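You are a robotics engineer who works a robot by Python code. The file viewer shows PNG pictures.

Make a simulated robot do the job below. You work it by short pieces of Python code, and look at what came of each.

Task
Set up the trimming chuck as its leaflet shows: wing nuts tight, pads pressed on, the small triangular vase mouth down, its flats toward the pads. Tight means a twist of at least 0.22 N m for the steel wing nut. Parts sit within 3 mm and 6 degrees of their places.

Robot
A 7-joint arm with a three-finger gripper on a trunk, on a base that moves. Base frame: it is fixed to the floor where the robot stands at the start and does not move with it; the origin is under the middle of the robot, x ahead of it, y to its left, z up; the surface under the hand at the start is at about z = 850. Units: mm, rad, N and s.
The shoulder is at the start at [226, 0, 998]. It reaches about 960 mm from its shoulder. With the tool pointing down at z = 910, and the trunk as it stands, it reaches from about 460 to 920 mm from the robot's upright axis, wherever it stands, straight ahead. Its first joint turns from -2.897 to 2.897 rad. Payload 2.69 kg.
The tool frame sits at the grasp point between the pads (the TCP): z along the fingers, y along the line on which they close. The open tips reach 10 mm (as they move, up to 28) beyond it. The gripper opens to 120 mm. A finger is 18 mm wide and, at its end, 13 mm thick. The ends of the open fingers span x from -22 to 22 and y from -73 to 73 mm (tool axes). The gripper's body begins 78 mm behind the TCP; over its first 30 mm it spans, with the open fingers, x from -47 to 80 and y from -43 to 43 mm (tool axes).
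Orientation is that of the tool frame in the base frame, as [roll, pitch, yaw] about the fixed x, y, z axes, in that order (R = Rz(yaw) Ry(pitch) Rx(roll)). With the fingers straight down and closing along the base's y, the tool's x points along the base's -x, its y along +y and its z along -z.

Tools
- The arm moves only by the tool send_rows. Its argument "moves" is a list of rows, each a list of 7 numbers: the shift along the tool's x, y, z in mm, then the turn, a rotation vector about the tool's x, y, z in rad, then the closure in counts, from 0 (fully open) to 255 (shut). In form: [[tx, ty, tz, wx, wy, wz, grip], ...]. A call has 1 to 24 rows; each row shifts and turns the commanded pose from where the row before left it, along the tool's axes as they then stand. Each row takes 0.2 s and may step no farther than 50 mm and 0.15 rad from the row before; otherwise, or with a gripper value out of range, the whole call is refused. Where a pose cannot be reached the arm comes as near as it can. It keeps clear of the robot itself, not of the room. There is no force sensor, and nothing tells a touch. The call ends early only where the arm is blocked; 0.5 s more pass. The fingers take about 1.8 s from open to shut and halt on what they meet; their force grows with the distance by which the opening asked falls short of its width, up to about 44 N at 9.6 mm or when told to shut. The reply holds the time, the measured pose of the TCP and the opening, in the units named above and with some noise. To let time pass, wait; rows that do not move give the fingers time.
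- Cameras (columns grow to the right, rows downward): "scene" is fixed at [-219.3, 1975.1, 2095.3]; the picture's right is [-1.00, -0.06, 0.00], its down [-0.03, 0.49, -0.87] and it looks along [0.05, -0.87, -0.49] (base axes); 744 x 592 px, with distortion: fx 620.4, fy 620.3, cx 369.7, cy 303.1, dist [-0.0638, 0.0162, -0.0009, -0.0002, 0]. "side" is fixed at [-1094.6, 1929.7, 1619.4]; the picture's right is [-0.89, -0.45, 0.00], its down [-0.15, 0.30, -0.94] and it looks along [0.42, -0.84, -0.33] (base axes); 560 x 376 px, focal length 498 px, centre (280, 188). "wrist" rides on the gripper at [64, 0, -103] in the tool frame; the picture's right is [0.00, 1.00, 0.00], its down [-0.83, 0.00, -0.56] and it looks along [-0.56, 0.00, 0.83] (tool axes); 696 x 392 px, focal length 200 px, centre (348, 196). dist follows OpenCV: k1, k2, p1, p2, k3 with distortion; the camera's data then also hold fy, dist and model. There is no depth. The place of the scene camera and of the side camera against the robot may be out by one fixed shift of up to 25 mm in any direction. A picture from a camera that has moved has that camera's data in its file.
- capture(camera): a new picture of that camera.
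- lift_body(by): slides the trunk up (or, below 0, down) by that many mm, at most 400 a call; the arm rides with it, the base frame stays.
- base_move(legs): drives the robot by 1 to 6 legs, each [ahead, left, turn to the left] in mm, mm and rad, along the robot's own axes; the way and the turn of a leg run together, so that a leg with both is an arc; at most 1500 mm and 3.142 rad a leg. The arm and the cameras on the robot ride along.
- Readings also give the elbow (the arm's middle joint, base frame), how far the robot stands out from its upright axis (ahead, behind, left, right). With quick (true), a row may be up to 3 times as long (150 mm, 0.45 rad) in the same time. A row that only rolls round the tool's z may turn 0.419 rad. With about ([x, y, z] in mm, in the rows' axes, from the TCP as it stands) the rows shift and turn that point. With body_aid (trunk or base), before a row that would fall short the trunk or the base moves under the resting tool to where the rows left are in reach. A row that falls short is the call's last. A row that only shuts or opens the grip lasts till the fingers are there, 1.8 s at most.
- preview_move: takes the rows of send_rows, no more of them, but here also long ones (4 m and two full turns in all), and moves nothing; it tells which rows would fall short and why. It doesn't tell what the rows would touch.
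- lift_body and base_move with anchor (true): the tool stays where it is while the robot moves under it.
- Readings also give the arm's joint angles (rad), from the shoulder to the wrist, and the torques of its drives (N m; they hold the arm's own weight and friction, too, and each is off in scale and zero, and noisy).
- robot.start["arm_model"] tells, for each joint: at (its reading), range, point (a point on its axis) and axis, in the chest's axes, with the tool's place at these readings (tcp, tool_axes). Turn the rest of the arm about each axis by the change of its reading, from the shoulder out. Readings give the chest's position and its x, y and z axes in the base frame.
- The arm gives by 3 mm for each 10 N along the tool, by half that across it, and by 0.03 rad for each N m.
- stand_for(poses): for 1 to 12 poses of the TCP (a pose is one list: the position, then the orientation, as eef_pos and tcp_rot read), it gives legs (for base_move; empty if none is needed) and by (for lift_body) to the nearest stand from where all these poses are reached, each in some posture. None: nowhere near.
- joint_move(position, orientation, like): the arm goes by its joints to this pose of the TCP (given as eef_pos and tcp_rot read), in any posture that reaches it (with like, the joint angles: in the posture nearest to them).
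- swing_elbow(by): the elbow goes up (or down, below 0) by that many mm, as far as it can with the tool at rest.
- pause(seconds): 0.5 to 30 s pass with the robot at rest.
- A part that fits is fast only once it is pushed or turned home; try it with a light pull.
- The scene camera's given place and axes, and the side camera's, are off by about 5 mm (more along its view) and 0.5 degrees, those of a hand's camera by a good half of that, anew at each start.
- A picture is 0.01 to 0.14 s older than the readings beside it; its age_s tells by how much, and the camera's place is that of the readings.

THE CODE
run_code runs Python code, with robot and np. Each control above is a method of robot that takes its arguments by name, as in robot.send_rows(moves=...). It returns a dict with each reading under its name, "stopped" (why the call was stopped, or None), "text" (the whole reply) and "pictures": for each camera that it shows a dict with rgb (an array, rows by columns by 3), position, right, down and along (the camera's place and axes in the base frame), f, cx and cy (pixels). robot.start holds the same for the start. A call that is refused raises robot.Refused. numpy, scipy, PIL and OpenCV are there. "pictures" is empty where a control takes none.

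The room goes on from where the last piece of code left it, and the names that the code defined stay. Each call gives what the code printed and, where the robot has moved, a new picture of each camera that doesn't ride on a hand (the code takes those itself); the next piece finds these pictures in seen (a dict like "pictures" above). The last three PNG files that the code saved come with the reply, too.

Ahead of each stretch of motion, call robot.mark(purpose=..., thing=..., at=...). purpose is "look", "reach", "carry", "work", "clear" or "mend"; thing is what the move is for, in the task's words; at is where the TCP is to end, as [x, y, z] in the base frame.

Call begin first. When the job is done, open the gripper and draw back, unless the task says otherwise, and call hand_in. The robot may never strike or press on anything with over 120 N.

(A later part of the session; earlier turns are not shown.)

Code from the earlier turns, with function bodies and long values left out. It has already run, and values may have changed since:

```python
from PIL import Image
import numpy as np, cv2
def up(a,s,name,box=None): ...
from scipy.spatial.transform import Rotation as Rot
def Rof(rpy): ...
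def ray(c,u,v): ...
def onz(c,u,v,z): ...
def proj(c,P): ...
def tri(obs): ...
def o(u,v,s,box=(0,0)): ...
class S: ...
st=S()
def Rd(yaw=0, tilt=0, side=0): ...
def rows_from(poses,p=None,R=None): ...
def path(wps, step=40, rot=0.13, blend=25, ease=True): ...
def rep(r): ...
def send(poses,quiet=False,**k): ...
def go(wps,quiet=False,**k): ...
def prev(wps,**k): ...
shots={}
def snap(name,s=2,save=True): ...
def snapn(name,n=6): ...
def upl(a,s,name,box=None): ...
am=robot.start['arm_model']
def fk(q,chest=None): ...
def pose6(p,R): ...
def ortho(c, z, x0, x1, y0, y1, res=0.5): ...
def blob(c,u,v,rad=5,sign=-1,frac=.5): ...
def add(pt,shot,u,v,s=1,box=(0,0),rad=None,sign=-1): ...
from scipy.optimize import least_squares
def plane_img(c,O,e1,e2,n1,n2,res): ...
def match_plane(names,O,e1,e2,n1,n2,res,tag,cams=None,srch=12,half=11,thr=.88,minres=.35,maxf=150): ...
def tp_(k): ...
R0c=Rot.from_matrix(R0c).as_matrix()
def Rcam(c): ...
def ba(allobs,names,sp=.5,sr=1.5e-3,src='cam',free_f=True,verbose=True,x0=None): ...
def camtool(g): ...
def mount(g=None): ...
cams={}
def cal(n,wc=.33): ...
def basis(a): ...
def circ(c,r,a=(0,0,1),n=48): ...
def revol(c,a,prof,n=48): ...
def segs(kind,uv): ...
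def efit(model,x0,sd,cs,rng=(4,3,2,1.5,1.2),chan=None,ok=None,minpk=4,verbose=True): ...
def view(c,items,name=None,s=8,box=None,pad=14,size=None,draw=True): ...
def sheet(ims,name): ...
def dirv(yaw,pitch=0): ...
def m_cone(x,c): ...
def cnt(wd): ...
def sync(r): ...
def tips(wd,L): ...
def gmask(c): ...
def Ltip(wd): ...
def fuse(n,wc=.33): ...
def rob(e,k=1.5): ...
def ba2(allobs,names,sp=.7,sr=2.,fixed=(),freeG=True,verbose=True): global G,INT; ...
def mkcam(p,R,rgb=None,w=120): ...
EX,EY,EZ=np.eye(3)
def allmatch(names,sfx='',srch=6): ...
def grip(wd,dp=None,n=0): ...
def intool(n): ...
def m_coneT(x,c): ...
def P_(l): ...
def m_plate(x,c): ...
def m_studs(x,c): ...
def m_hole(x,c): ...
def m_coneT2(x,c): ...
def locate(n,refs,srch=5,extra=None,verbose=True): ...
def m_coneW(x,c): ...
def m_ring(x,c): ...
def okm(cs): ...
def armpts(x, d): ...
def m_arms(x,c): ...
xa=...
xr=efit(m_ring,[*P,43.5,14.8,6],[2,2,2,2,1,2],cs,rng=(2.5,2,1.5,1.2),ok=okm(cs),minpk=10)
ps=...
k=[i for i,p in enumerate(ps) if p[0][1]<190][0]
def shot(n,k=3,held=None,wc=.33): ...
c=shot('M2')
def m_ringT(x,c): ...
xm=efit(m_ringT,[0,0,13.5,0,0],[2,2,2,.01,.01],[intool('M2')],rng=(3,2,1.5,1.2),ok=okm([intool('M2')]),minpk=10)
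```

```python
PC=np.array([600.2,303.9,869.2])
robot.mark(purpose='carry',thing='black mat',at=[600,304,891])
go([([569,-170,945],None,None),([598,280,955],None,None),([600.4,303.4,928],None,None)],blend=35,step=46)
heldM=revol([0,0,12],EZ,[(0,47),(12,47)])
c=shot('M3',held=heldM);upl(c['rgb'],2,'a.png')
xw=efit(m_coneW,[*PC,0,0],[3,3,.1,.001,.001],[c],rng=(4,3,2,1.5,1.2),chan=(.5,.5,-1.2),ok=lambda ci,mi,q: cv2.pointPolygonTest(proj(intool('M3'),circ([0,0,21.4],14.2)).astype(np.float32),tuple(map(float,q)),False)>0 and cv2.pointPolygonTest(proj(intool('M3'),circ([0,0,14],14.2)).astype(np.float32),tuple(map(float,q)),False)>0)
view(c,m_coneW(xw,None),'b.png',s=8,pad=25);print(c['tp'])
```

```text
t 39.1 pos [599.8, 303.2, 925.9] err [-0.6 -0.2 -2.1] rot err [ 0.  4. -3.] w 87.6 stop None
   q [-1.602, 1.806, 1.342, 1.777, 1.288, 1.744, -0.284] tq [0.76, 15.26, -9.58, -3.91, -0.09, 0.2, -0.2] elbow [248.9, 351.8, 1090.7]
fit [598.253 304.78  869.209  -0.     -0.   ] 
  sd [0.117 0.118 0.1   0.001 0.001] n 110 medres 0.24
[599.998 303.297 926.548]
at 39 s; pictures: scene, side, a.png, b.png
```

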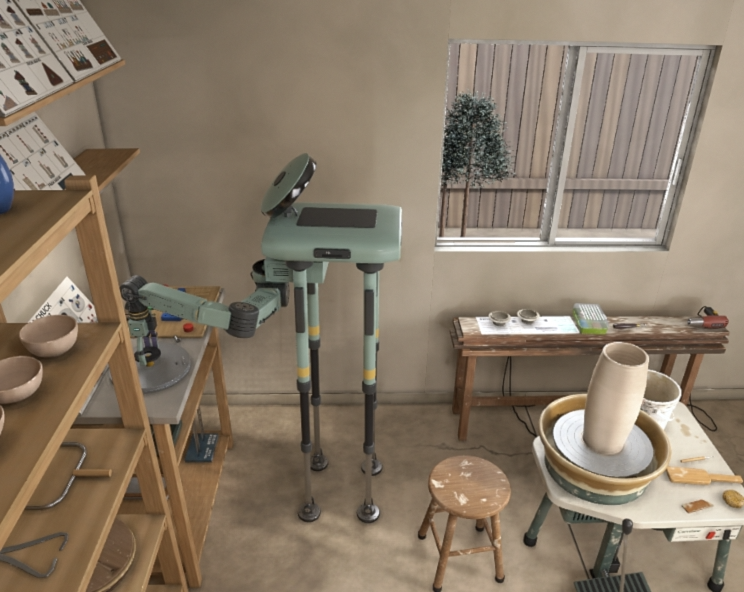

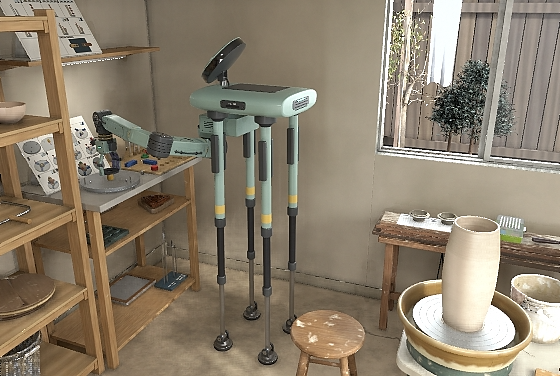

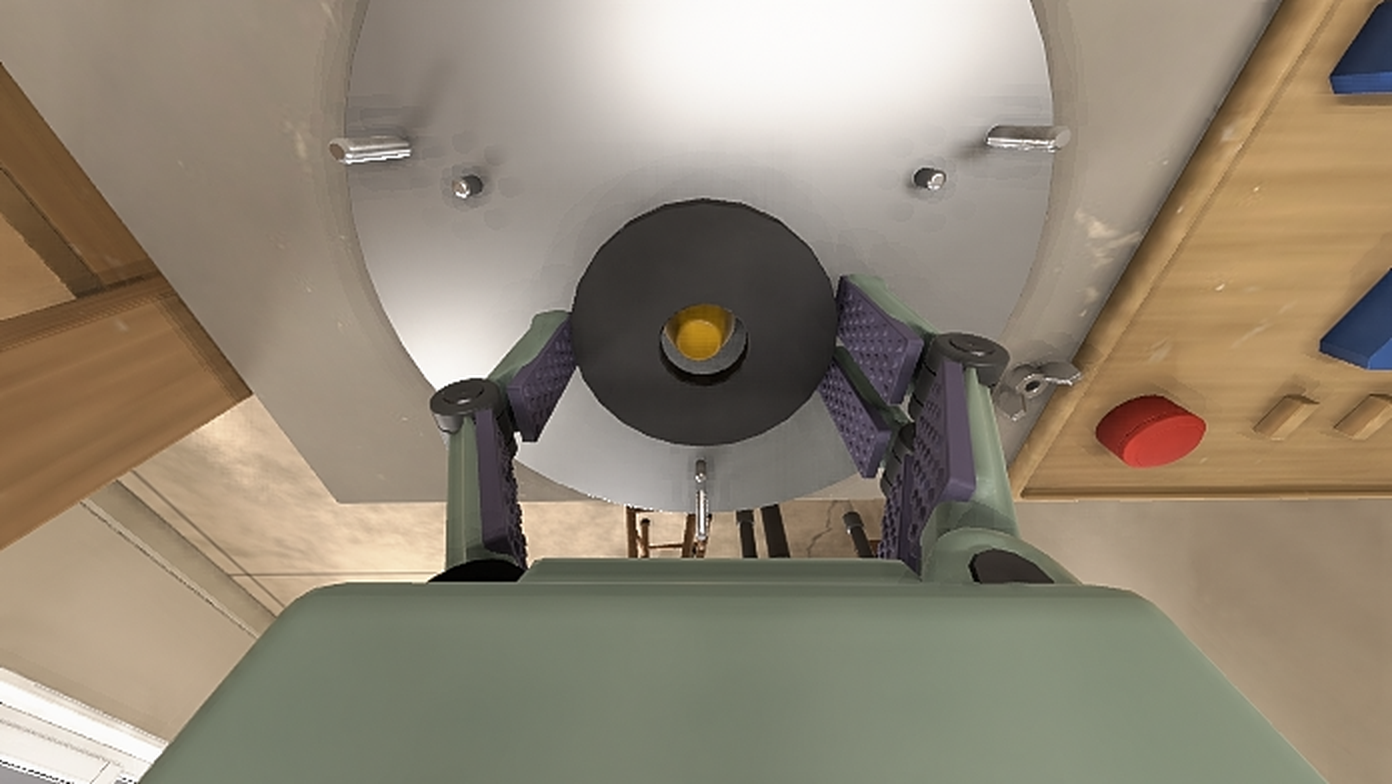

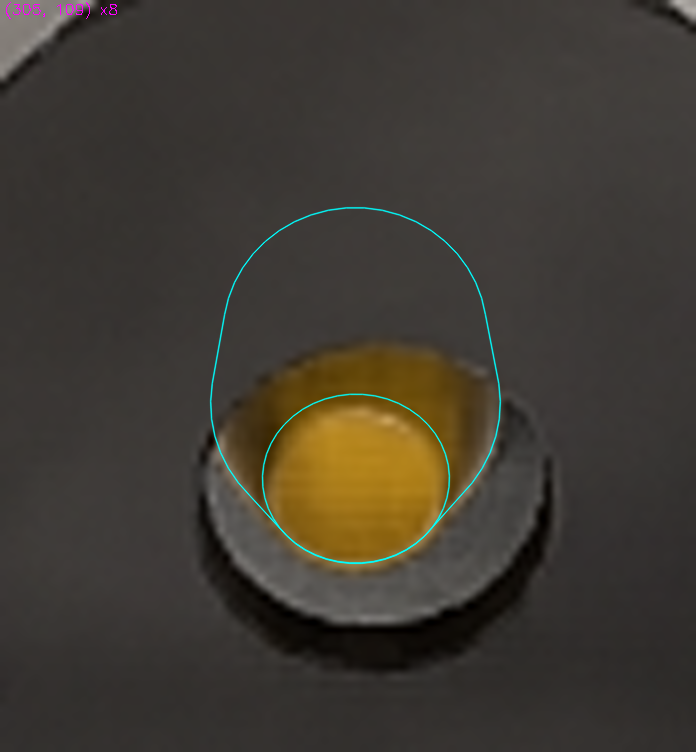

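```python
def corr(P,c,d):
    # moving the camera's tool pose by d (mm, mrad) is the same as moving the world back
    return (P-c['tp']-d[:3])@Rot.from_rotvec(np.array(d[3:])*1e-3).as_matrix()+c['tp']
def applycorr(n,d):
    c=cams[n];c.update(mkcam(c['tp']+d[:3],Rot.from_rotvec(np.array(d[3:])*1e-3).as_matrix()@c['tR'],c['rgb'],c['w']))
def platemodel(p,parts=(0,1,2)):
    C=np.array(p[:3]);L=[('loop',circ(C,p[8],n=180))]
    for k in parts:
        d=dirv(p[3]+120*k)
        L+=[('hull',revol(C+p[4]*d,EZ,[(0,p[9]),(p[5]-.8,p[9]),(p[5],p[9]-.8)],24)),('hull',revol(C+p[6]*d,EZ,[(0,p[10]),(p[7]-1,p[10]),(p[7],p[10]-1)],24))]
    return L
nm=['w0','A1','A2','A3','C5','C7','C9','M0','M3'];cs=[cams[n] for n in nm]
for n in nm: cams[n]['name']=n
def m_joint(x,c):
    i=nm.index(c['name']);d=x[11+6*i:17+6*i]
    return [(k,corr(P,c,d)) for k,P in platemodel(x[:11])]
sdv=[1,1,1,1,1,2,1,2,1,.3,.3]+sum([[1.2]*3+[3]*3 if n in('M0','M3') else [.3]*3+[1]*3 for n in nm],[])
xj=efit(m_joint,[*PC,184.7,116,30,92,9,133.7,3,3]+[0]*(6*len(nm)),sdv,cs,rng=(2.5,1.5,1.2),ok=okm(cs),minpk=12,verbose=False)
print(xj[:11]);print(xj[11:].reshape(-1,6))
c=cams['M3'];it=m_joint(xj,c)
sheet([view(c,it,s=9,box=b) for b in [(160,60,250,110),(450,55,540,105),(335,225,365,280)]],'a.png')
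```

```text
[600.031 303.843 870.083 184.634 116.721  28.184  92.274   7.08  133.628   2.082   2.864]
[[ 0.087 -0.065 -0.047 -0.143  0.33  -0.34 ]
 [-0.185 -0.359  0.163 -0.347  0.934  0.425]
 [-0.238 -0.108 -0.101 -0.265  0.242  0.346]
 [ 0.056  0.151  0.037 -0.33   0.3    0.006]
 [ 0.107  0.146 -0.135 -0.163  0.353  0.327]
 [ 0.065  0.154 -0.052  0.027  0.114  0.424]
 [ 0.038  0.108  0.181  0.145  0.875  0.48 ]
 [ 0.804  0.019 -1.149 -0.441  0.202 -5.423]
 [ 0.655 -0.246 -0.748 -5.311 -6.365 -3.854]]
at 39 s; pictures: a.png
```

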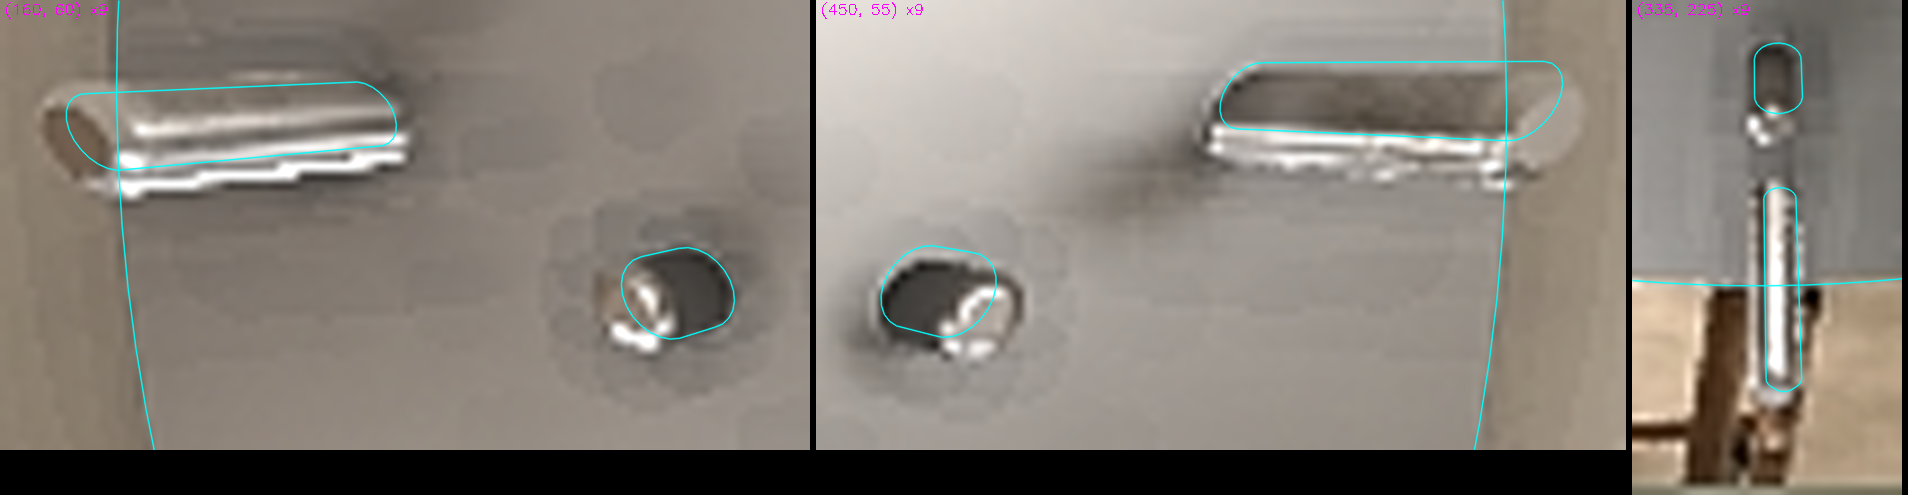

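```python
PP=np.array([600.1,303.9,869.3,184.7,116,30.5,92,10,133.7,3,3])
def platept(p,key):
    k='ABC'.index(key[0]);d=dirv(p[3]+120*k);C=np.array(p[:3])
    return {'st':C+p[4]*d+p[5]*EZ,'sb':C+p[4]*d,'pt':C+p[6]*d+p[7]*EZ,'pb':C+p[6]*d}[key[1:]]
def studcrop(n,k,s=10,pad=8):
    c=cams[n];P=np.array([platept(PP,k+e) for e in['st','sb','pt','pb']])
    return view(c,[('pts',P)],s=s,pad=pad)
sheet([studcrop('C5','C'),studcrop('C7','B'),studcrop('C7','C')],'a.png')
sheet([studcrop('A1','B'),studcrop('A1','C'),studcrop('A3','B'),studcrop('A2','B')],'b.png')
sheet([studcrop('M0','A'),studcrop('M0','B'),studcrop('w0','A'),studcrop('w0','C')],'c.png')
```

```text
at 39 s; pictures: a.png, b.png, c.png
```

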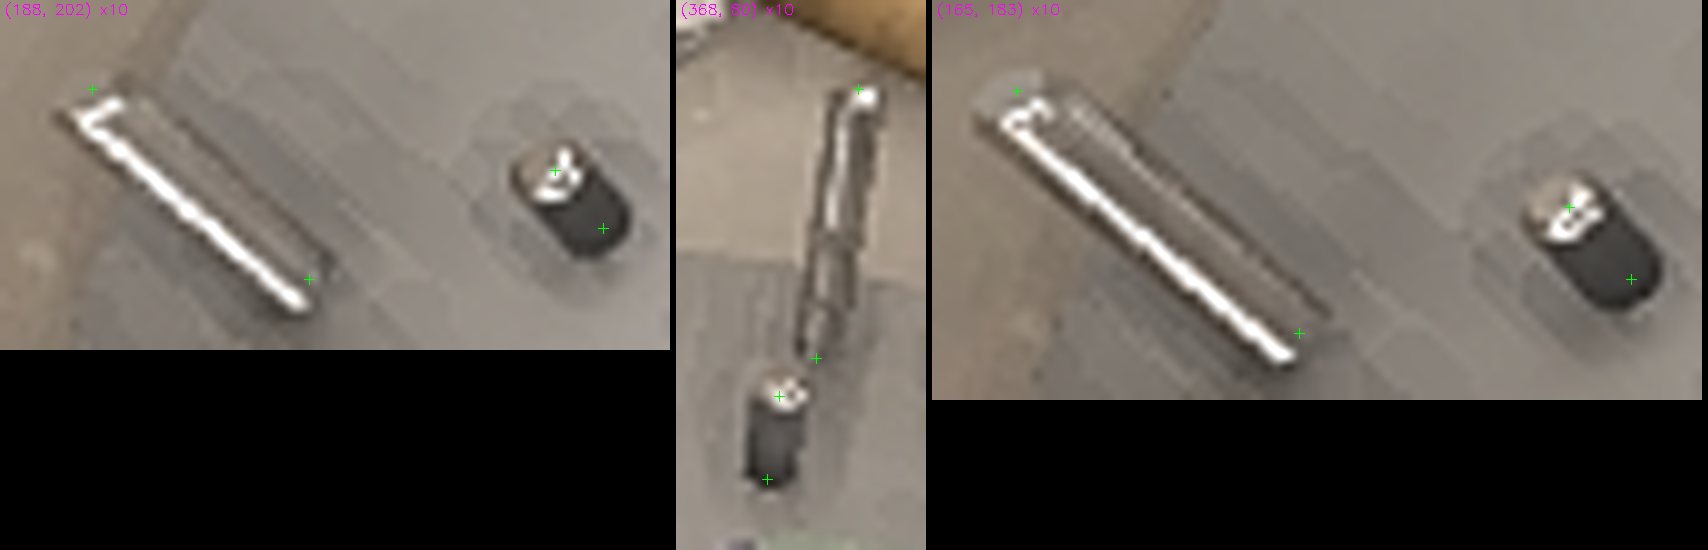

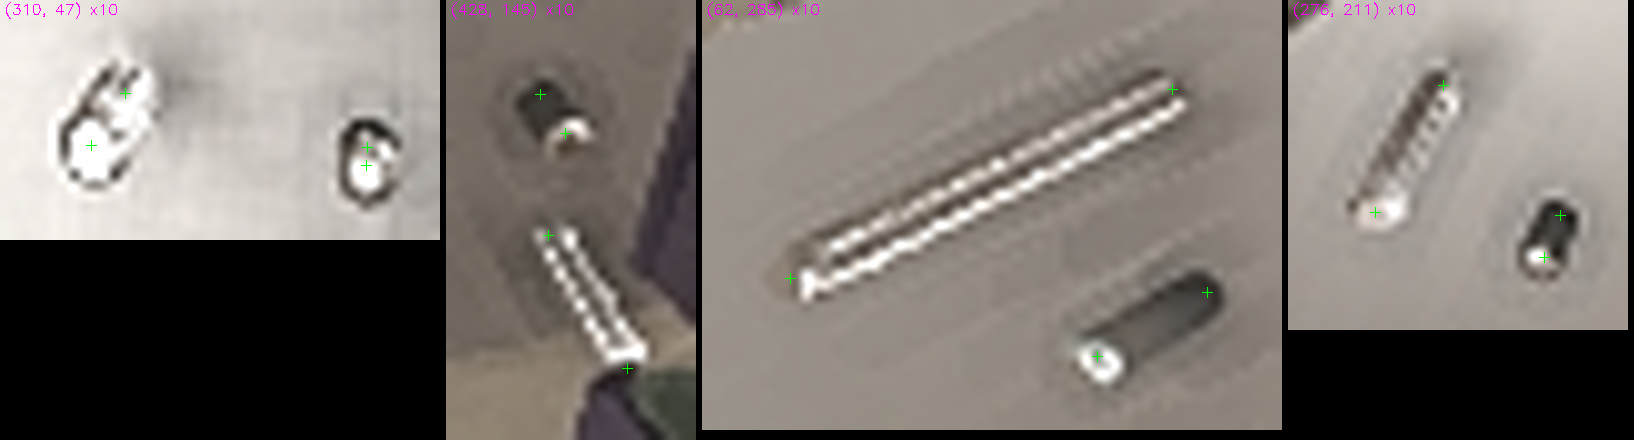

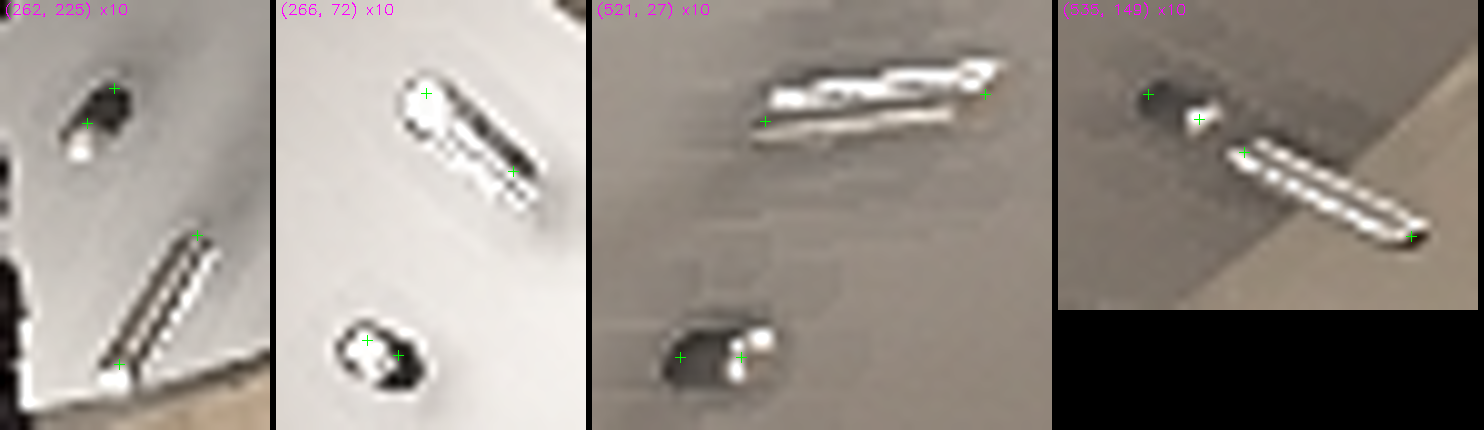

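```python
PP=np.array([600.1,303.9,869.7,184.7,116,30.1,92,9.8,133.7,3,3]);PC=PP[:3].copy()
def locpts(n,pairs,sp=1.2,sr=3,spx=.4,apply=True):
    c=cams[n];P=np.array([a for a,b in pairs]);U=np.array([b for a,b in pairs])
    f=lambda d:np.r_[rob((np.atleast_2d(proj(c,corr(P,c,d-10)))-U)/spx).ravel(),(d[:3]-10)/sp,(d[3:]-10)/sr]
    s=least_squares(f,np.zeros(6)+10,diff_step=1e-5);d=s.x-10
    print(n,'d',d.round(2),'res',(np.atleast_2d(proj(c,corr(P,c,d)))-U).round(1).ravel())
    if apply: applycorr(n,d);info(n)
def info(n):
    c=cams[n];s=shots[n];pg=s['position']-Rcam(s)@R0c.T@np.array([64,0,-103.])
    print(n,'tp',c['tp'].round(2),'vs cmd',(c['tp']-s['cp']).round(2),(Rot.from_matrix(c['tR']@s['cR'].T).as_rotvec()*1e3).round(1),'vs tcp',(c['tp']-s['tcp']).round(1),'vs cam',(c['tp']-pg).round(1))
b1,b2,b3=(160,60),(450,55),(335,225)
pk={'Cst':o(78,138,9,b1),'Csb':o(378,122,9,b1),'Cpt':o(628,308,9,b1),'Cpb':o(700,290,9,b1),'Bst':o(1545-816,122,9,b2),'Bsb':o(1245-816,115,9,b2),'Bpt':o(987-816,318,9,b2),'Bpb':o(915-816,302,9,b2),'Apt':o(140,124,9,b3),'Apb':o(144,62,9,b3),'Ast':o(143,432,9,b3)}
locpts('M3',[(platept(PP,k),v) for k,v in pk.items()])
for n in ['w0','L1','A1','A2','A3','C1','C4','C5','C6','C7','C9','M1']: info(n)
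view(cams['M3'],m_coneW([*PC,0,0],None),'b.png',s=8,pad=25);
```

```text
M3 d [ 1.29 -0.71 -1.61 -0.04 -3.52  1.18] res [ 0.2  0.4 -0.3 -0.3  1.1 -0.1 -0.2  0.1  0.5  0.4 -0.1 -0.1 -0.9 -0.4  0.2 -0.2  0.1 -0.3 -0.4  0.   0.1 -3.7]
M3 tp [601.29 302.59 924.94] vs cmd [ 0.89 -0.81 -3.06] [ 0.8 -1.6  0.2] vs tcp [ 1.5 -0.6 -1. ] vs cam [ 1.5 -0.7 -0.8]
w0 tp [ 570.42   66.15 1073.41] vs cmd [-0.28  0.55 -0.59] [-0.2  0.2  1.2] vs tcp [-0.3  0.5 -0.6] vs cam [ 0.7 -0.8  0.7]
L1 tp [ 763.5   334.44 1046.32] vs cmd [-1.5  -0.56  1.32] [0.1 4.2 1. ] vs tcp [-1.1  0.9 -0.3] vs cam [ 0.1 -0.6  0.7]
A1 tp [ 679.53  261.24 1010.36] vs cmd [-0.47  1.24  0.36] [1.3 1.6 2.6] vs tcp [ 0.  -0.3 -1.3] vs cam [1.3 0.1 0.5]
A2 tp [589.99 120.56 984.83] vs cmd [-0.01  0.56 -0.17] [ 1.5  0.4 -1. ] vs tcp [0.4 0.7 0.2] vs cam [ 1.3 -1.1  0.4]
A3 tp [508.01 -39.78 955.34] vs cmd [-1.99  0.22  0.34] [ 2.6 -2.4  2.3] vs tcp [ 0.2 -0.1  0.2] vs cam [ 1.3 -1.  -0.5]
C1 tp [505.45 -86.9  920.05] vs cmd [0.75 1.3  0.05] [-1.2  1.1  0.1] vs tcp [ 0.1 -0.7  0.1] vs cam [ 0.2 -1.5  0.8]
C4 tp [504.9  -88.91 949.24] vs cmd [ 0.1   1.53 -1.2 ] [ 0.2  3.8 -0.9] vs tcp [-0.5 -0.   0.8] vs cam [ 0.6 -0.8  0.2]
C5 tp [582.74 319.09 930.1 ] vs cmd [-0.31  1.87 -1.67] [-2.9 -2.2 -4.7] vs tcp [-1.  -0.1 -0.4] vs cam [ 0.3 -1.9 -0.4]
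C6 tp [584.33 316.36 910.51] vs cmd [ 1.56  0.95 -1.08] [-1.6 -2.1 -3.8] vs tcp [-0.9  1.5 -0.6] vs cam [-0.1  0.3 -1.1]
C7 tp [582.   317.86 907.41] vs cmd [ 1.1   1.59 -0.98] [-1.7 -2.4 -2.6] vs tcp [-0.3  1.2 -0.4] vs cam [-0.8 -0.9 -0.3]
C9 tp [580.77 318.34 901.13] vs cmd [-0.44  2.52 -1.45] [-5.5 -1.4  2.6] vs tcp [-1.4 -0.7 -0.9] vs cam [ 0.6 -1.9 -0.5]
M1 tp [ 566.52 -179.39  927.39] vs cmd [-0.48  0.41 -0.61] [ 0.2  1.5 -1.2] vs tcp [ 0.9 -1.2 -0.1] vs cam [ 0.6 -2.   0.3]
at 39 s; pictures: b.png
```

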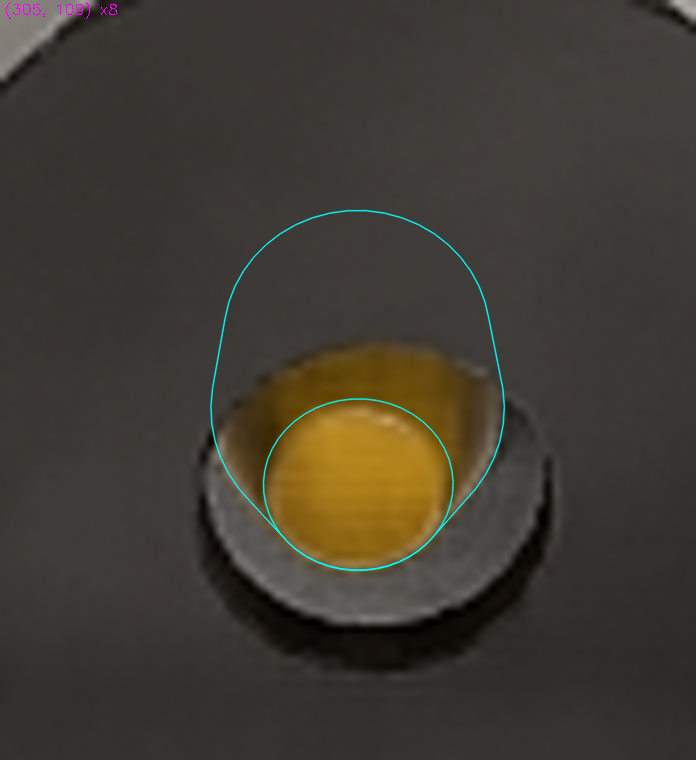

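```python
q=st.p+[-1.2,1.3,0]
go([(q+[0,0,-8],None,None),(q+[0,0,-33.6],None,None)],step=14,blend=3)
c=shot('M4',held=heldM)
xm2=efit(m_ringT,xm,[2,2,2,.01,.01],[intool('M4')],rng=(3,2,1.5,1.2),ok=okm([intool('M4')]),minpk=10)
print(c['tp']);upl(c['rgb'],2,'a.png')
```

```text
t 40.3 pos [599.1, 304.9, 894.5] err [-0.1  0.2  0.1] rot err [ 0.  3. -3.] w 87.6 stop None
   q [-1.614, 1.766, 1.388, 1.808, 1.335, 1.702, -0.288] tq [-0.16, 14.01, -9.35, -3.76, -0.09, 0.23, -0.13] elbow [245.0, 351.4, 1076.1]
fit [ 0.022  0.148 13.778 -0.003  0.009] 
  sd [0.044 0.055 0.151 0.004 0.004] n 414 medres 0.16
[599.358 305.285 894.185]
at 40 s; pictures: scene, side, a.png
```

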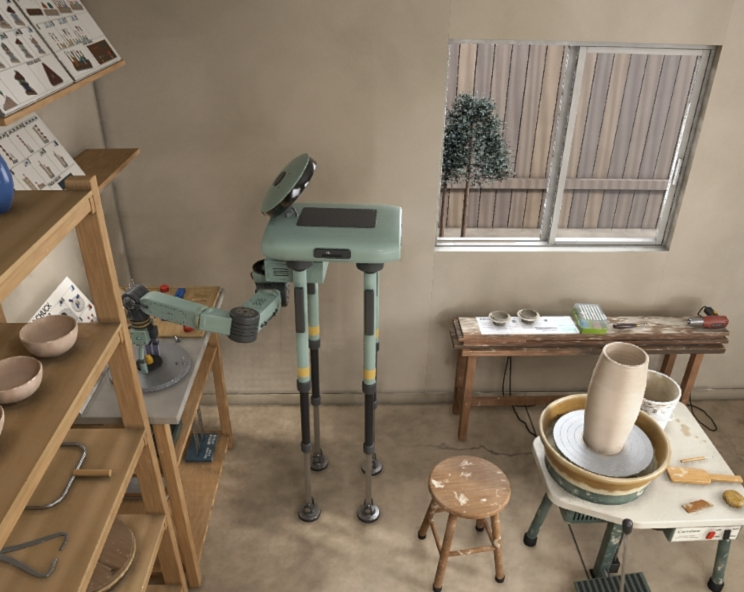

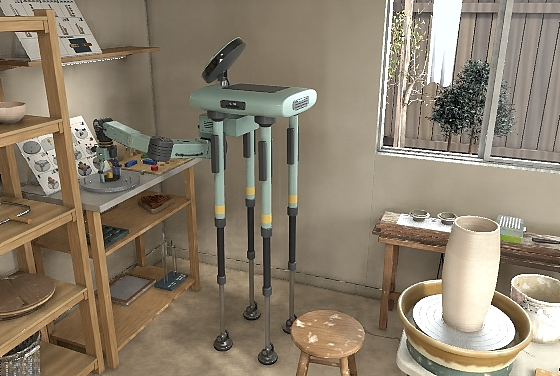

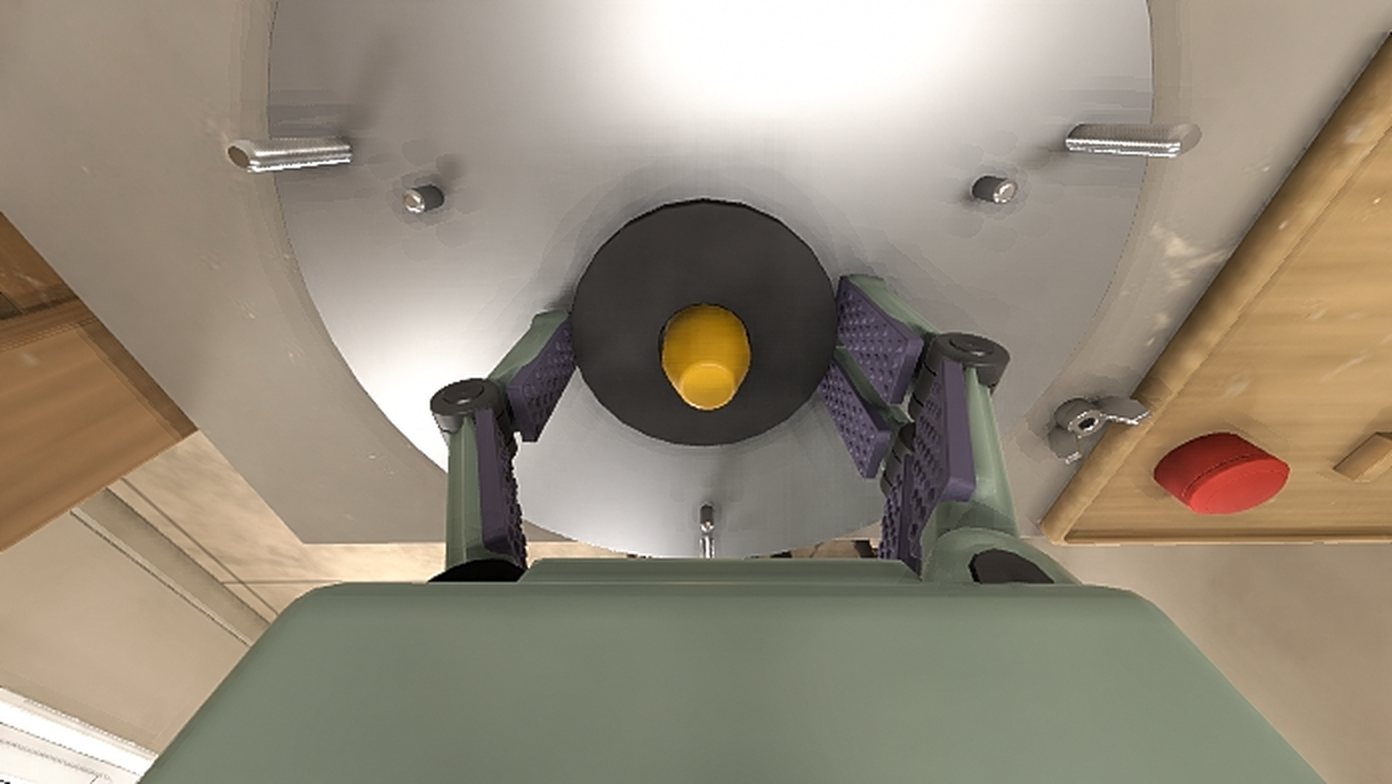

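```python
def jac(q):
    T=np.eye(3);tp,Rt,pts=fk(q);J=np.zeros((6,7))
    for i in range(7):
        ax=np.array(am['axis'][i]);ax=ax/np.linalg.norm(ax);a=T@ax
        J[:3,i]=np.cross(a,tp-pts[i])/1000;J[3:,i]=a;T=T@Rot.from_rotvec(ax*(q[i]-am['at'][i])).as_matrix()
    return J
def force(r0,r1=None):
    r1=st.last if r1 is None else r1
    dt=np.array(r1['joint torques'])-np.array(r0['joint torques']);J=jac(r1['joint angles'])
    wv=1/np.array([.5,.6,.35,.3,.12,.12,.06])
    F=np.linalg.lstsq(-J[:3].T*wv[:,None],dt*wv,rcond=None)[0]
    print('  force on hand',F.round(1),'dtq',dt.round(2));return F
r0=st.last
go([(st.p+[.2,-.4,-2.8],None,None)]);force(r0)
robot.mark(purpose='clear',thing='black mat',at=[600,304,940])
grip(100)
c=shot('M5',held=heldM);upl(c['rgb'],2,'a.png')
```

```text
t 40.8 pos [599.1, 304.9, 894.5] err [-0.3  0.6  2.9] rot err [ 0.  3. -3.] w 87.6 stop None
   q [-1.613, 1.766, 1.388, 1.806, 1.335, 1.702, -0.288] tq [0.86, 11.9, -7.06, -2.91, 0.36, -0.53, -0.14] elbow [245.0, 351.4, 1076.1]
  force on hand [-3.5 -0.5  7.9] dtq [ 1.02 -2.11  2.29  0.85  0.45 -0.76 -0.01]
t 41.6 pos [601.0, 305.6, 890.9] err [ 1.6  1.3 -0.7] rot err [ 0.  3. -3.] w 100.4 stop None
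   q [-1.611, 1.763, 1.393, 1.81, 1.34, 1.695, -0.29] tq [0.48, 14.46, -9.62, -3.37, -0.07, 0.17, -0.1] elbow [244.8, 352.6, 1071.3]
at 42 s; pictures: scene, side, a.png
```

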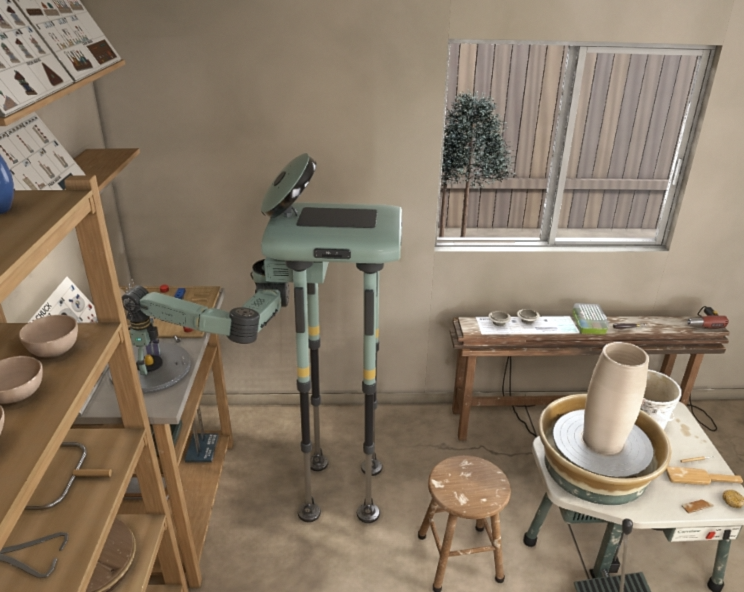

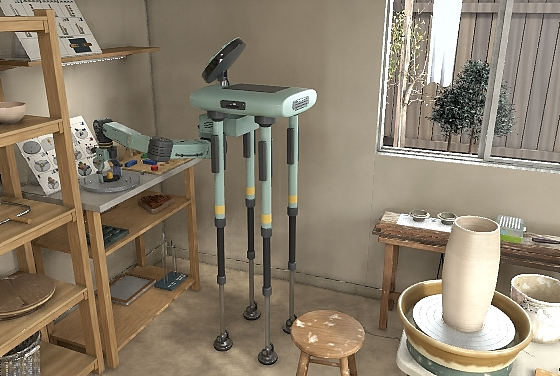

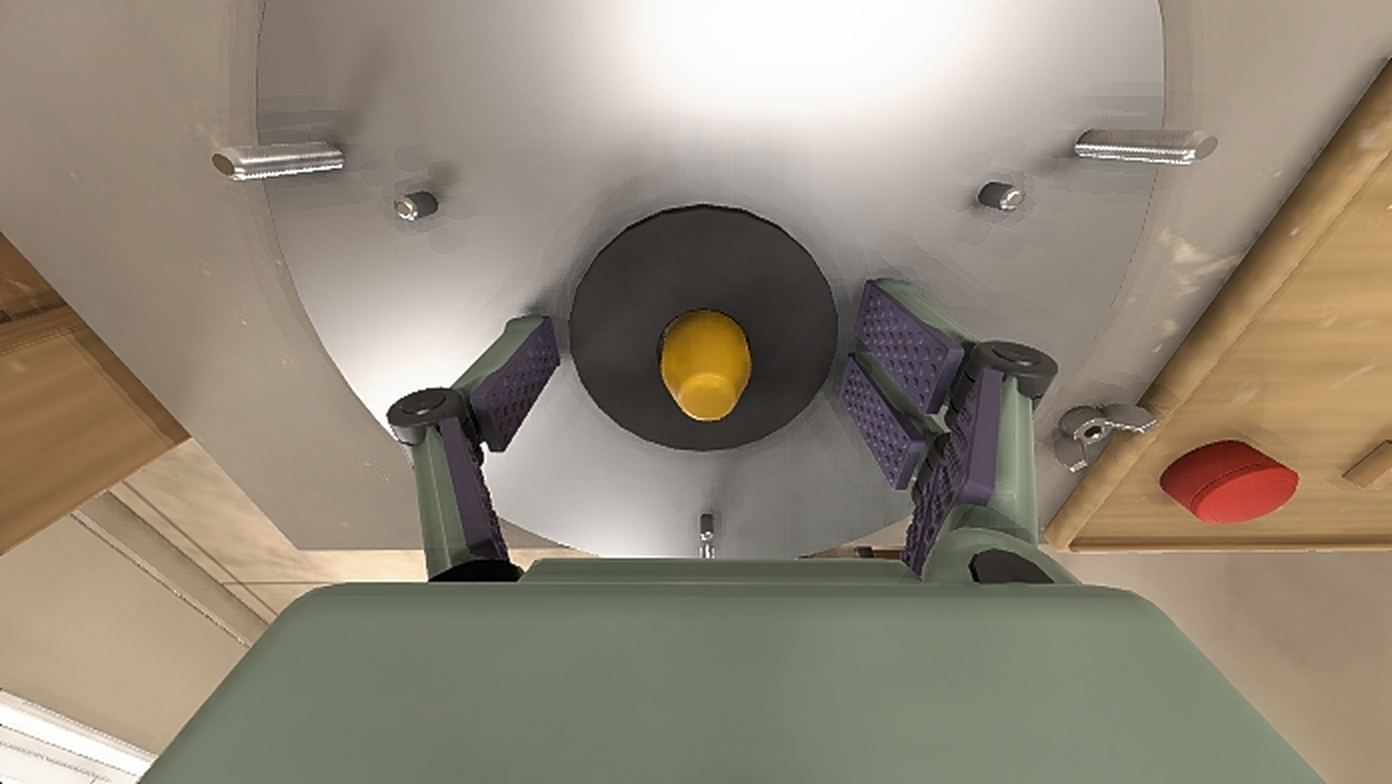

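```python
sheet([studcrop('M5','C'),studcrop('M5','B')],'a.png');sheet([studcrop('M4','C'),studcrop('M4','B')],'b.png')
sheet([view(cams[n],[('pts',np.array([platept(PP,'Apb'),platept(PP,'Apt')]))],s=10,pad=12) for n in ['M4','M5']],'c.png')
for n in ['M4','M5']:
    efit(m_ringT,xm,[3,3,3,.01,.01],[intool(n)],rng=(3,2,1.5,1.2),ok=okm([intool(n)]),minpk=10)
```

```text
fit [ 0.022  0.147 13.78  -0.003  0.009] 
  sd [0.044 0.055 0.151 0.004 0.004] n 414 medres 0.15
fit [-1.213 -0.181 12.425  0.     0.002] 
  sd [0.043 0.051 0.113 0.003 0.003] n 506 medres 0.17
at 42 s; pictures: c.png
```

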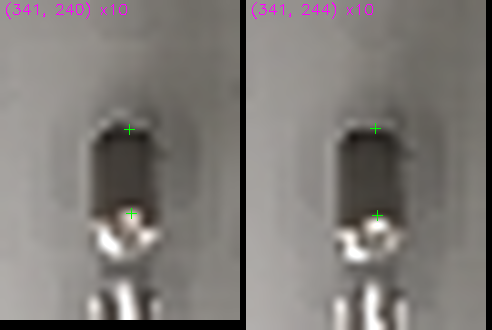

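```python
def vsheet(ims,name):
    W=max(i.shape[1] for i in ims)
    Image.fromarray(np.vstack([np.pad(i,((0,6),(0,W-i.shape[1]),(0,0))) for i in ims])).save(name)
vsheet([studcrop('M5','C'),studcrop('M5','B')],'a.png');vsheet([studcrop('M4','C'),studcrop('M4','B')],'b.png')
```

```text
at 42 s; pictures: a.png, b.png
```

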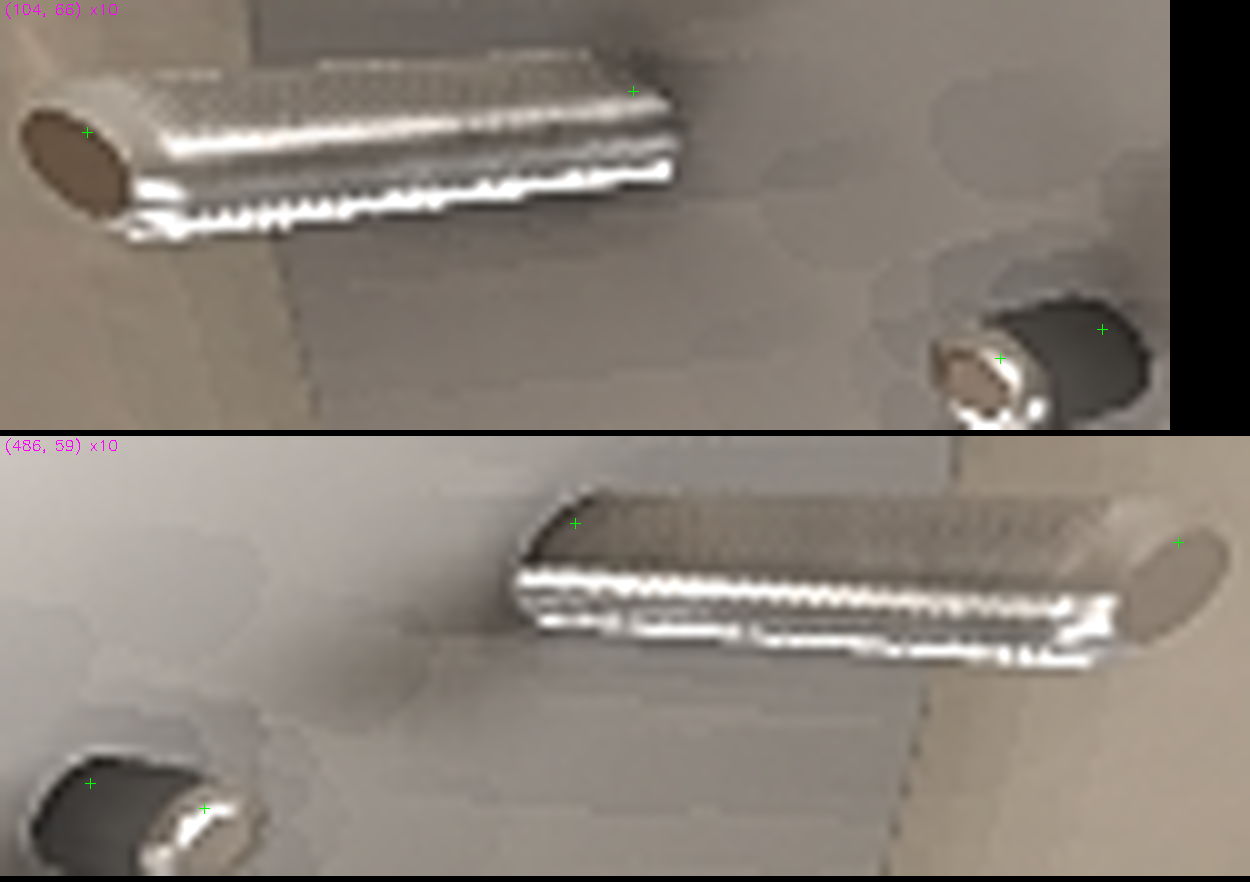

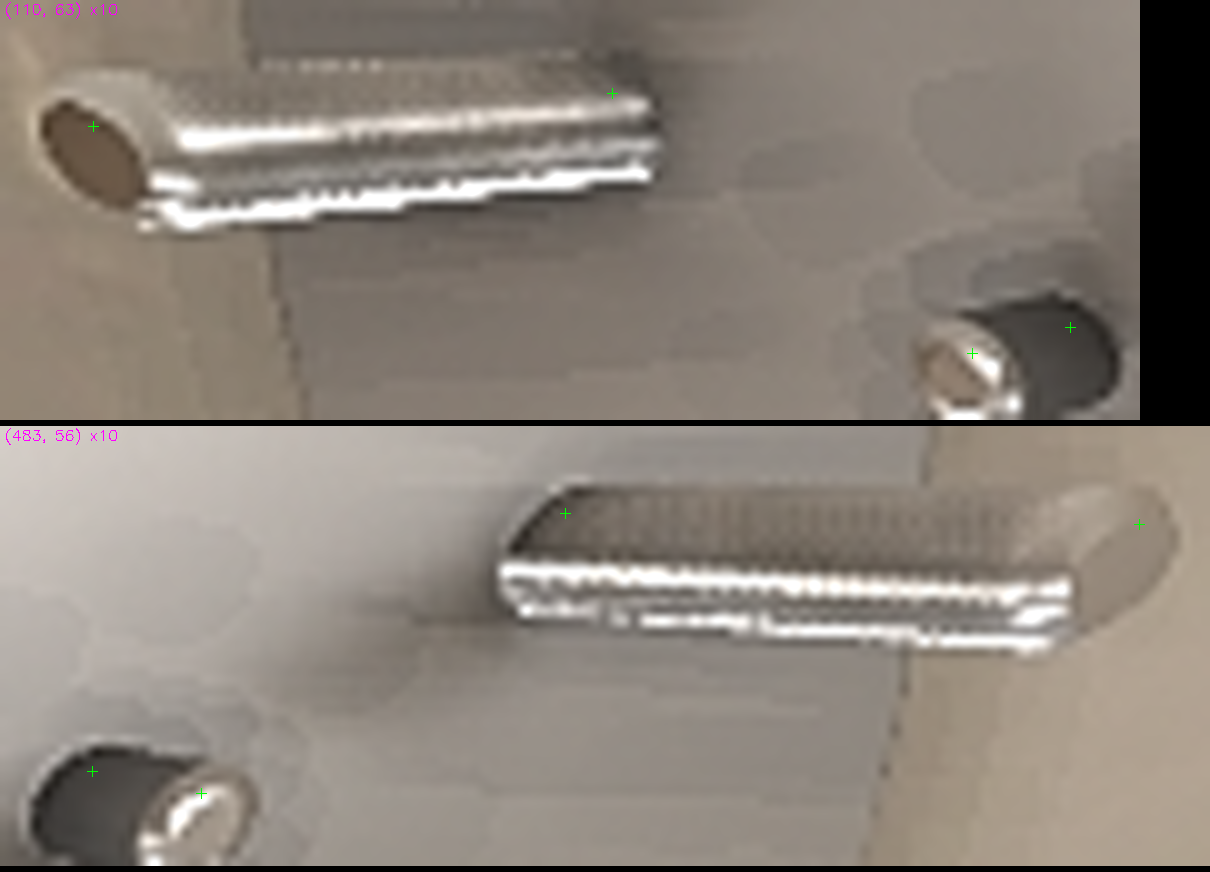

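```python
pk3=dict(pk);pk3.pop('Ast')
def picks(box,yo,s,**k): return {n:o(u,v-yo,s,box) for n,(u,v) in k.items()}
pk5={**picks((104,66),0,10,Cst=(75,164),Csb=(627,119),Cpt=(972,382),Cpb=(1095,357)),**picks((486,59),436,10,Bst=(1175,586),Bsb=(570,558),Bpt=(216,845),Bpb=(88,813)),**picks((341,244),0,10,Apb=(124,150),Apt=(125,240))}
pk4={**picks((110,63),0,10,Cst=(91,155),Csb=(607,120),Cpt=(953,376),Cpb=(1065,352)),**picks((483,56),426,10,Bst=(1126,567),Bsb=(555,546),Bpt=(210,826),Bpb=(88,802)),**picks((341,240),0,10,Apb=(125,150),Apt=(127,235))}
PK={'M3':pk3,'M4':pk4,'M5':pk5}
for n in PK: fuse(n)['held']=heldM
def f(x):
    x=x-10;p=PP.copy();p[4:8]+=x[:4];r=[x[:4]/[.2,1,.5,1]]
    for i,(n,pk_) in enumerate(PK.items()):
        d=x[4+6*i:10+6*i];c=cams[n]
        r+=[((proj(c,corr(np.array([platept(p,k) for k in pk_]),c,d))-np.array(list(pk_.values())))/.3).ravel(),d[:3]/1.5,d[3:]/3]
    return np.concatenate(r)
s=least_squares(f,np.zeros(22)+10,diff_step=1e-5);x=s.x-10;print(PP[4:8]+x[:4],np.sqrt(np.mean(s.fun**2)))
PP[4:8]+=x[:4]
for i,n in enumerate(PK): applycorr(n,x[4+6*i:10+6*i]);info(n)
print('mat top',cams['M4']['tp'][2]-13.78,cams['M5']['tp'][2]-12.42,'plate',PC[2])
```

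```text
[116.011  30.106  92.141  10.809] 0.7807950540429448
M3 tp [601.31 302.52 925.13] vs cmd [ 0.91 -0.88 -2.87] [ 1.1 -1.1  0.2] vs tcp [ 1.5 -0.7 -0.8] vs cam [ 1.5 -0.8 -0.6]
M4 tp [600.66 305.11 893.46] vs cmd [ 1.46  0.41 -0.94] [-0.1 -0.1  0.8] vs tcp [ 1.6  0.2 -1. ] vs cam [ 0.9 -1.1 -0.2]
M5 tp [601.87 304.98 889.51] vs cmd [ 2.47  0.68 -2.09] [ 1.4 -0.2  1.1] vs tcp [ 0.9 -0.6 -1.4] vs cam [ 0.7 -1.1  0.3]
mat top 879.6773070082302 877.0921918044918 plate 869.7
at 42 s; pictures: none, as the robot has not moved
```

```python
AD=xa[10:].copy();ARM={'b1':[*xa[0:2],xa[9],xa[2]],'b2':[*xa[3:5],xa[9],xa[5]],'b3':[*xa[6:8],xa[9],xa[8]]}
def armgrip(k):
    x=ARM[k];return np.array([x[0],x[1],x[2]+13.8])+24*dirv(x[3])
g1=armgrip('b1');print(g1)
robot.mark(purpose='reach',thing='blue arm',at=g1.round().tolist())
go([(st.p+[0,-2,55],None,None),(g1+[-2,25,60],Rd(181.7),cnt(48)),(g1+[0,0,24],None,cnt(44))],blend=35,step=46)
c=shot('B0');upl(c['rgb'],2,'a.png')
def m_armT(x,c): return armpts(x,AD)
def fitarm(n,x0,sd=(2,2,2,2),cam=None):
    c=cam or cams[n];return efit(m_armT,x0,sd,[c],rng=(4,3,2,1.5,1.2),ok=okm([{**c,'held':None}]))
x=fitarm('B0',ARM['b1']);print(x-ARM['b1']);info('B0')
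```

```text
[628.188  -9.092 887.833]
t 44.1 pos [627.9, -8.3, 913.5] err [-0.288  0.792  1.667] rot err [ 2.  0. -1.] w 43.8 stop None
   q [-1.084, 1.929, 1.356, 2.066, 1.155, 1.581, -1.052] tq [0.15, 11.21, -8.03, -5.33, -0.08, 0.14, -0.07] elbow [415.4, 282.5, 1132.3]
fit [650.638  -6.094 873.32  182.029] 
  sd [0.106 0.056 0.253 0.122] n 350 medres 0.2
[-1.539  2.28  -0.713  0.314]
B0 tp [627.76  -9.08 913.39] vs cmd [-0.42  0.01  1.56] [ 1.5 -0.8 -0. ] vs tcp [-0.1 -0.8 -0.1] vs cam [ 0.6  0.8 -1.4]
at 44 s; pictures: scene, side, a.png
```

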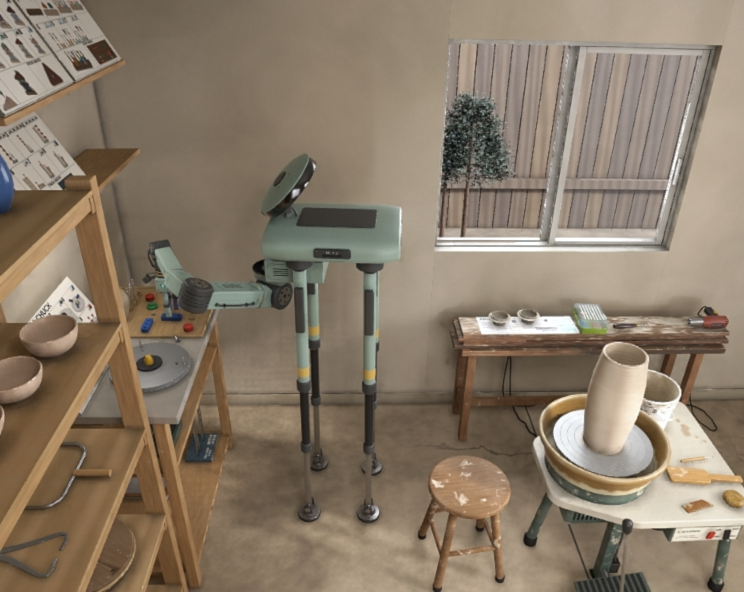

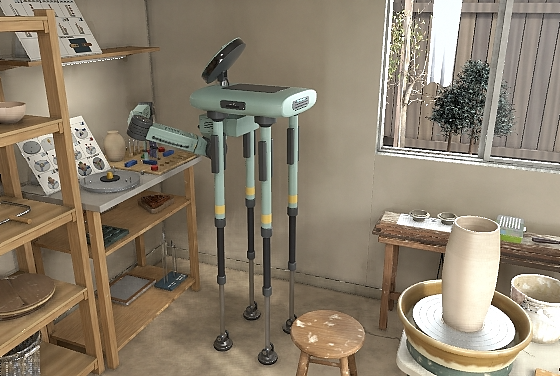

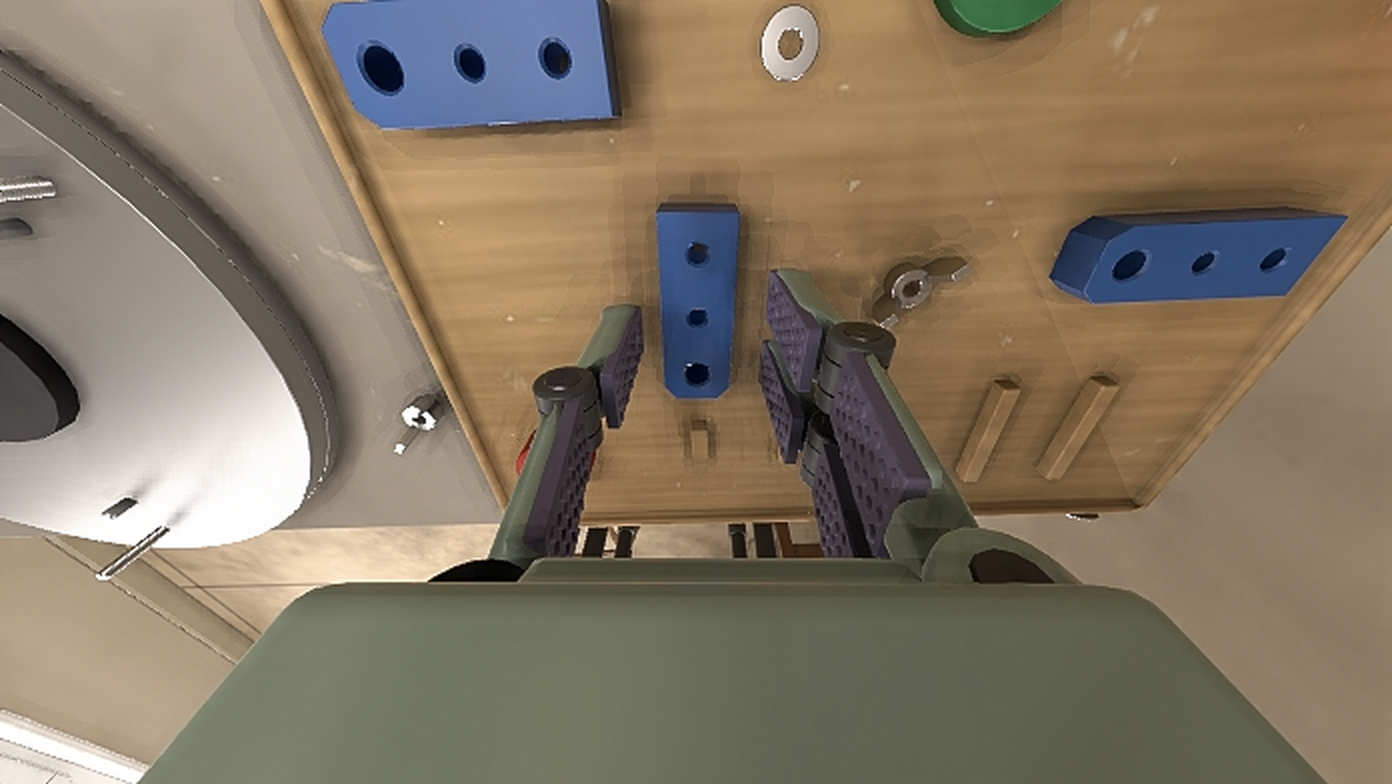

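```python
def armpick(n,x):
    c=cams[n];g=np.array([x[0],x[1],x[2]+13.8])+24*dirv(x[3])
    yaw_now=np.degrees(np.arctan2(-c['tR'][1,0],-c['tR'][0,0]));dy=(x[3]-yaw_now+180)%360-180
    go([(st.p+g-c['tp'],Rot.from_euler('z',dy,degrees=True).as_matrix()@st.R,cnt(39))],step=16,quiet=True)
    r0=st.last;grip(21);force(r0)
def m_armH(x,c):
    # arm in the tool frame: outer hole x,y, top z, yaw, and two small tilts
    L=armpts([0,0,0,0],AD);Rr=Rot.from_rotvec([x[4],x[5],0]).as_matrix()@Rot.from_euler('z',x[3],degrees=True).as_matrix()@np.diag([-1.,1,-1])
    return [(k,P@Rr.T+x[:3]) for k,P in L]
def armhand(n):
    c=intool(n);m=gmask({**c,'w':c['w']+2})
    return efit(m_armH,[24,0,13.8,0,0,0],[3,1,2,1,.01,.02],[c],rng=(3,2,1.5,1.2),ok=lambda ci,mi,q:m[int(q[1]),int(q[0])]>0)
armpick('B0',x)
heldA=np.array([(a,b,z) for a in(-42,42) for b in(-17,17) for z in(11,33)],float)
c=shot('B1',held=heldA);xh=armhand('B1');view(intool('B1'),m_armH(xh,None),'a.png',s=7);
```

```text
t 46.2 pos [626.8, -7.7, 886.6] err [-0.277 -0.744  1.037] rot err [ 2. -3. -2.] w 28.3 stop None
   q [-1.091, 1.901, 1.408, 2.1, 1.206, 1.539, -1.063] tq [0.36, 11.38, -7.9, -4.7, -0.13, 0.23, -0.12] elbow [412.5, 282.8, 1122.1]
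  force on hand [-0.5 -1.3  0.1] dtq [-1.16 -0.43  0.3  -0.72  0.14  0.15 -0.01]
fit [23.944 -0.202 14.649 -0.195 -0.002 -0.028] 
  sd [0.081 0.061 0.275 0.114 0.008 0.005] n 272 medres 0.15
at 46 s; pictures: scene, side, a.png
```

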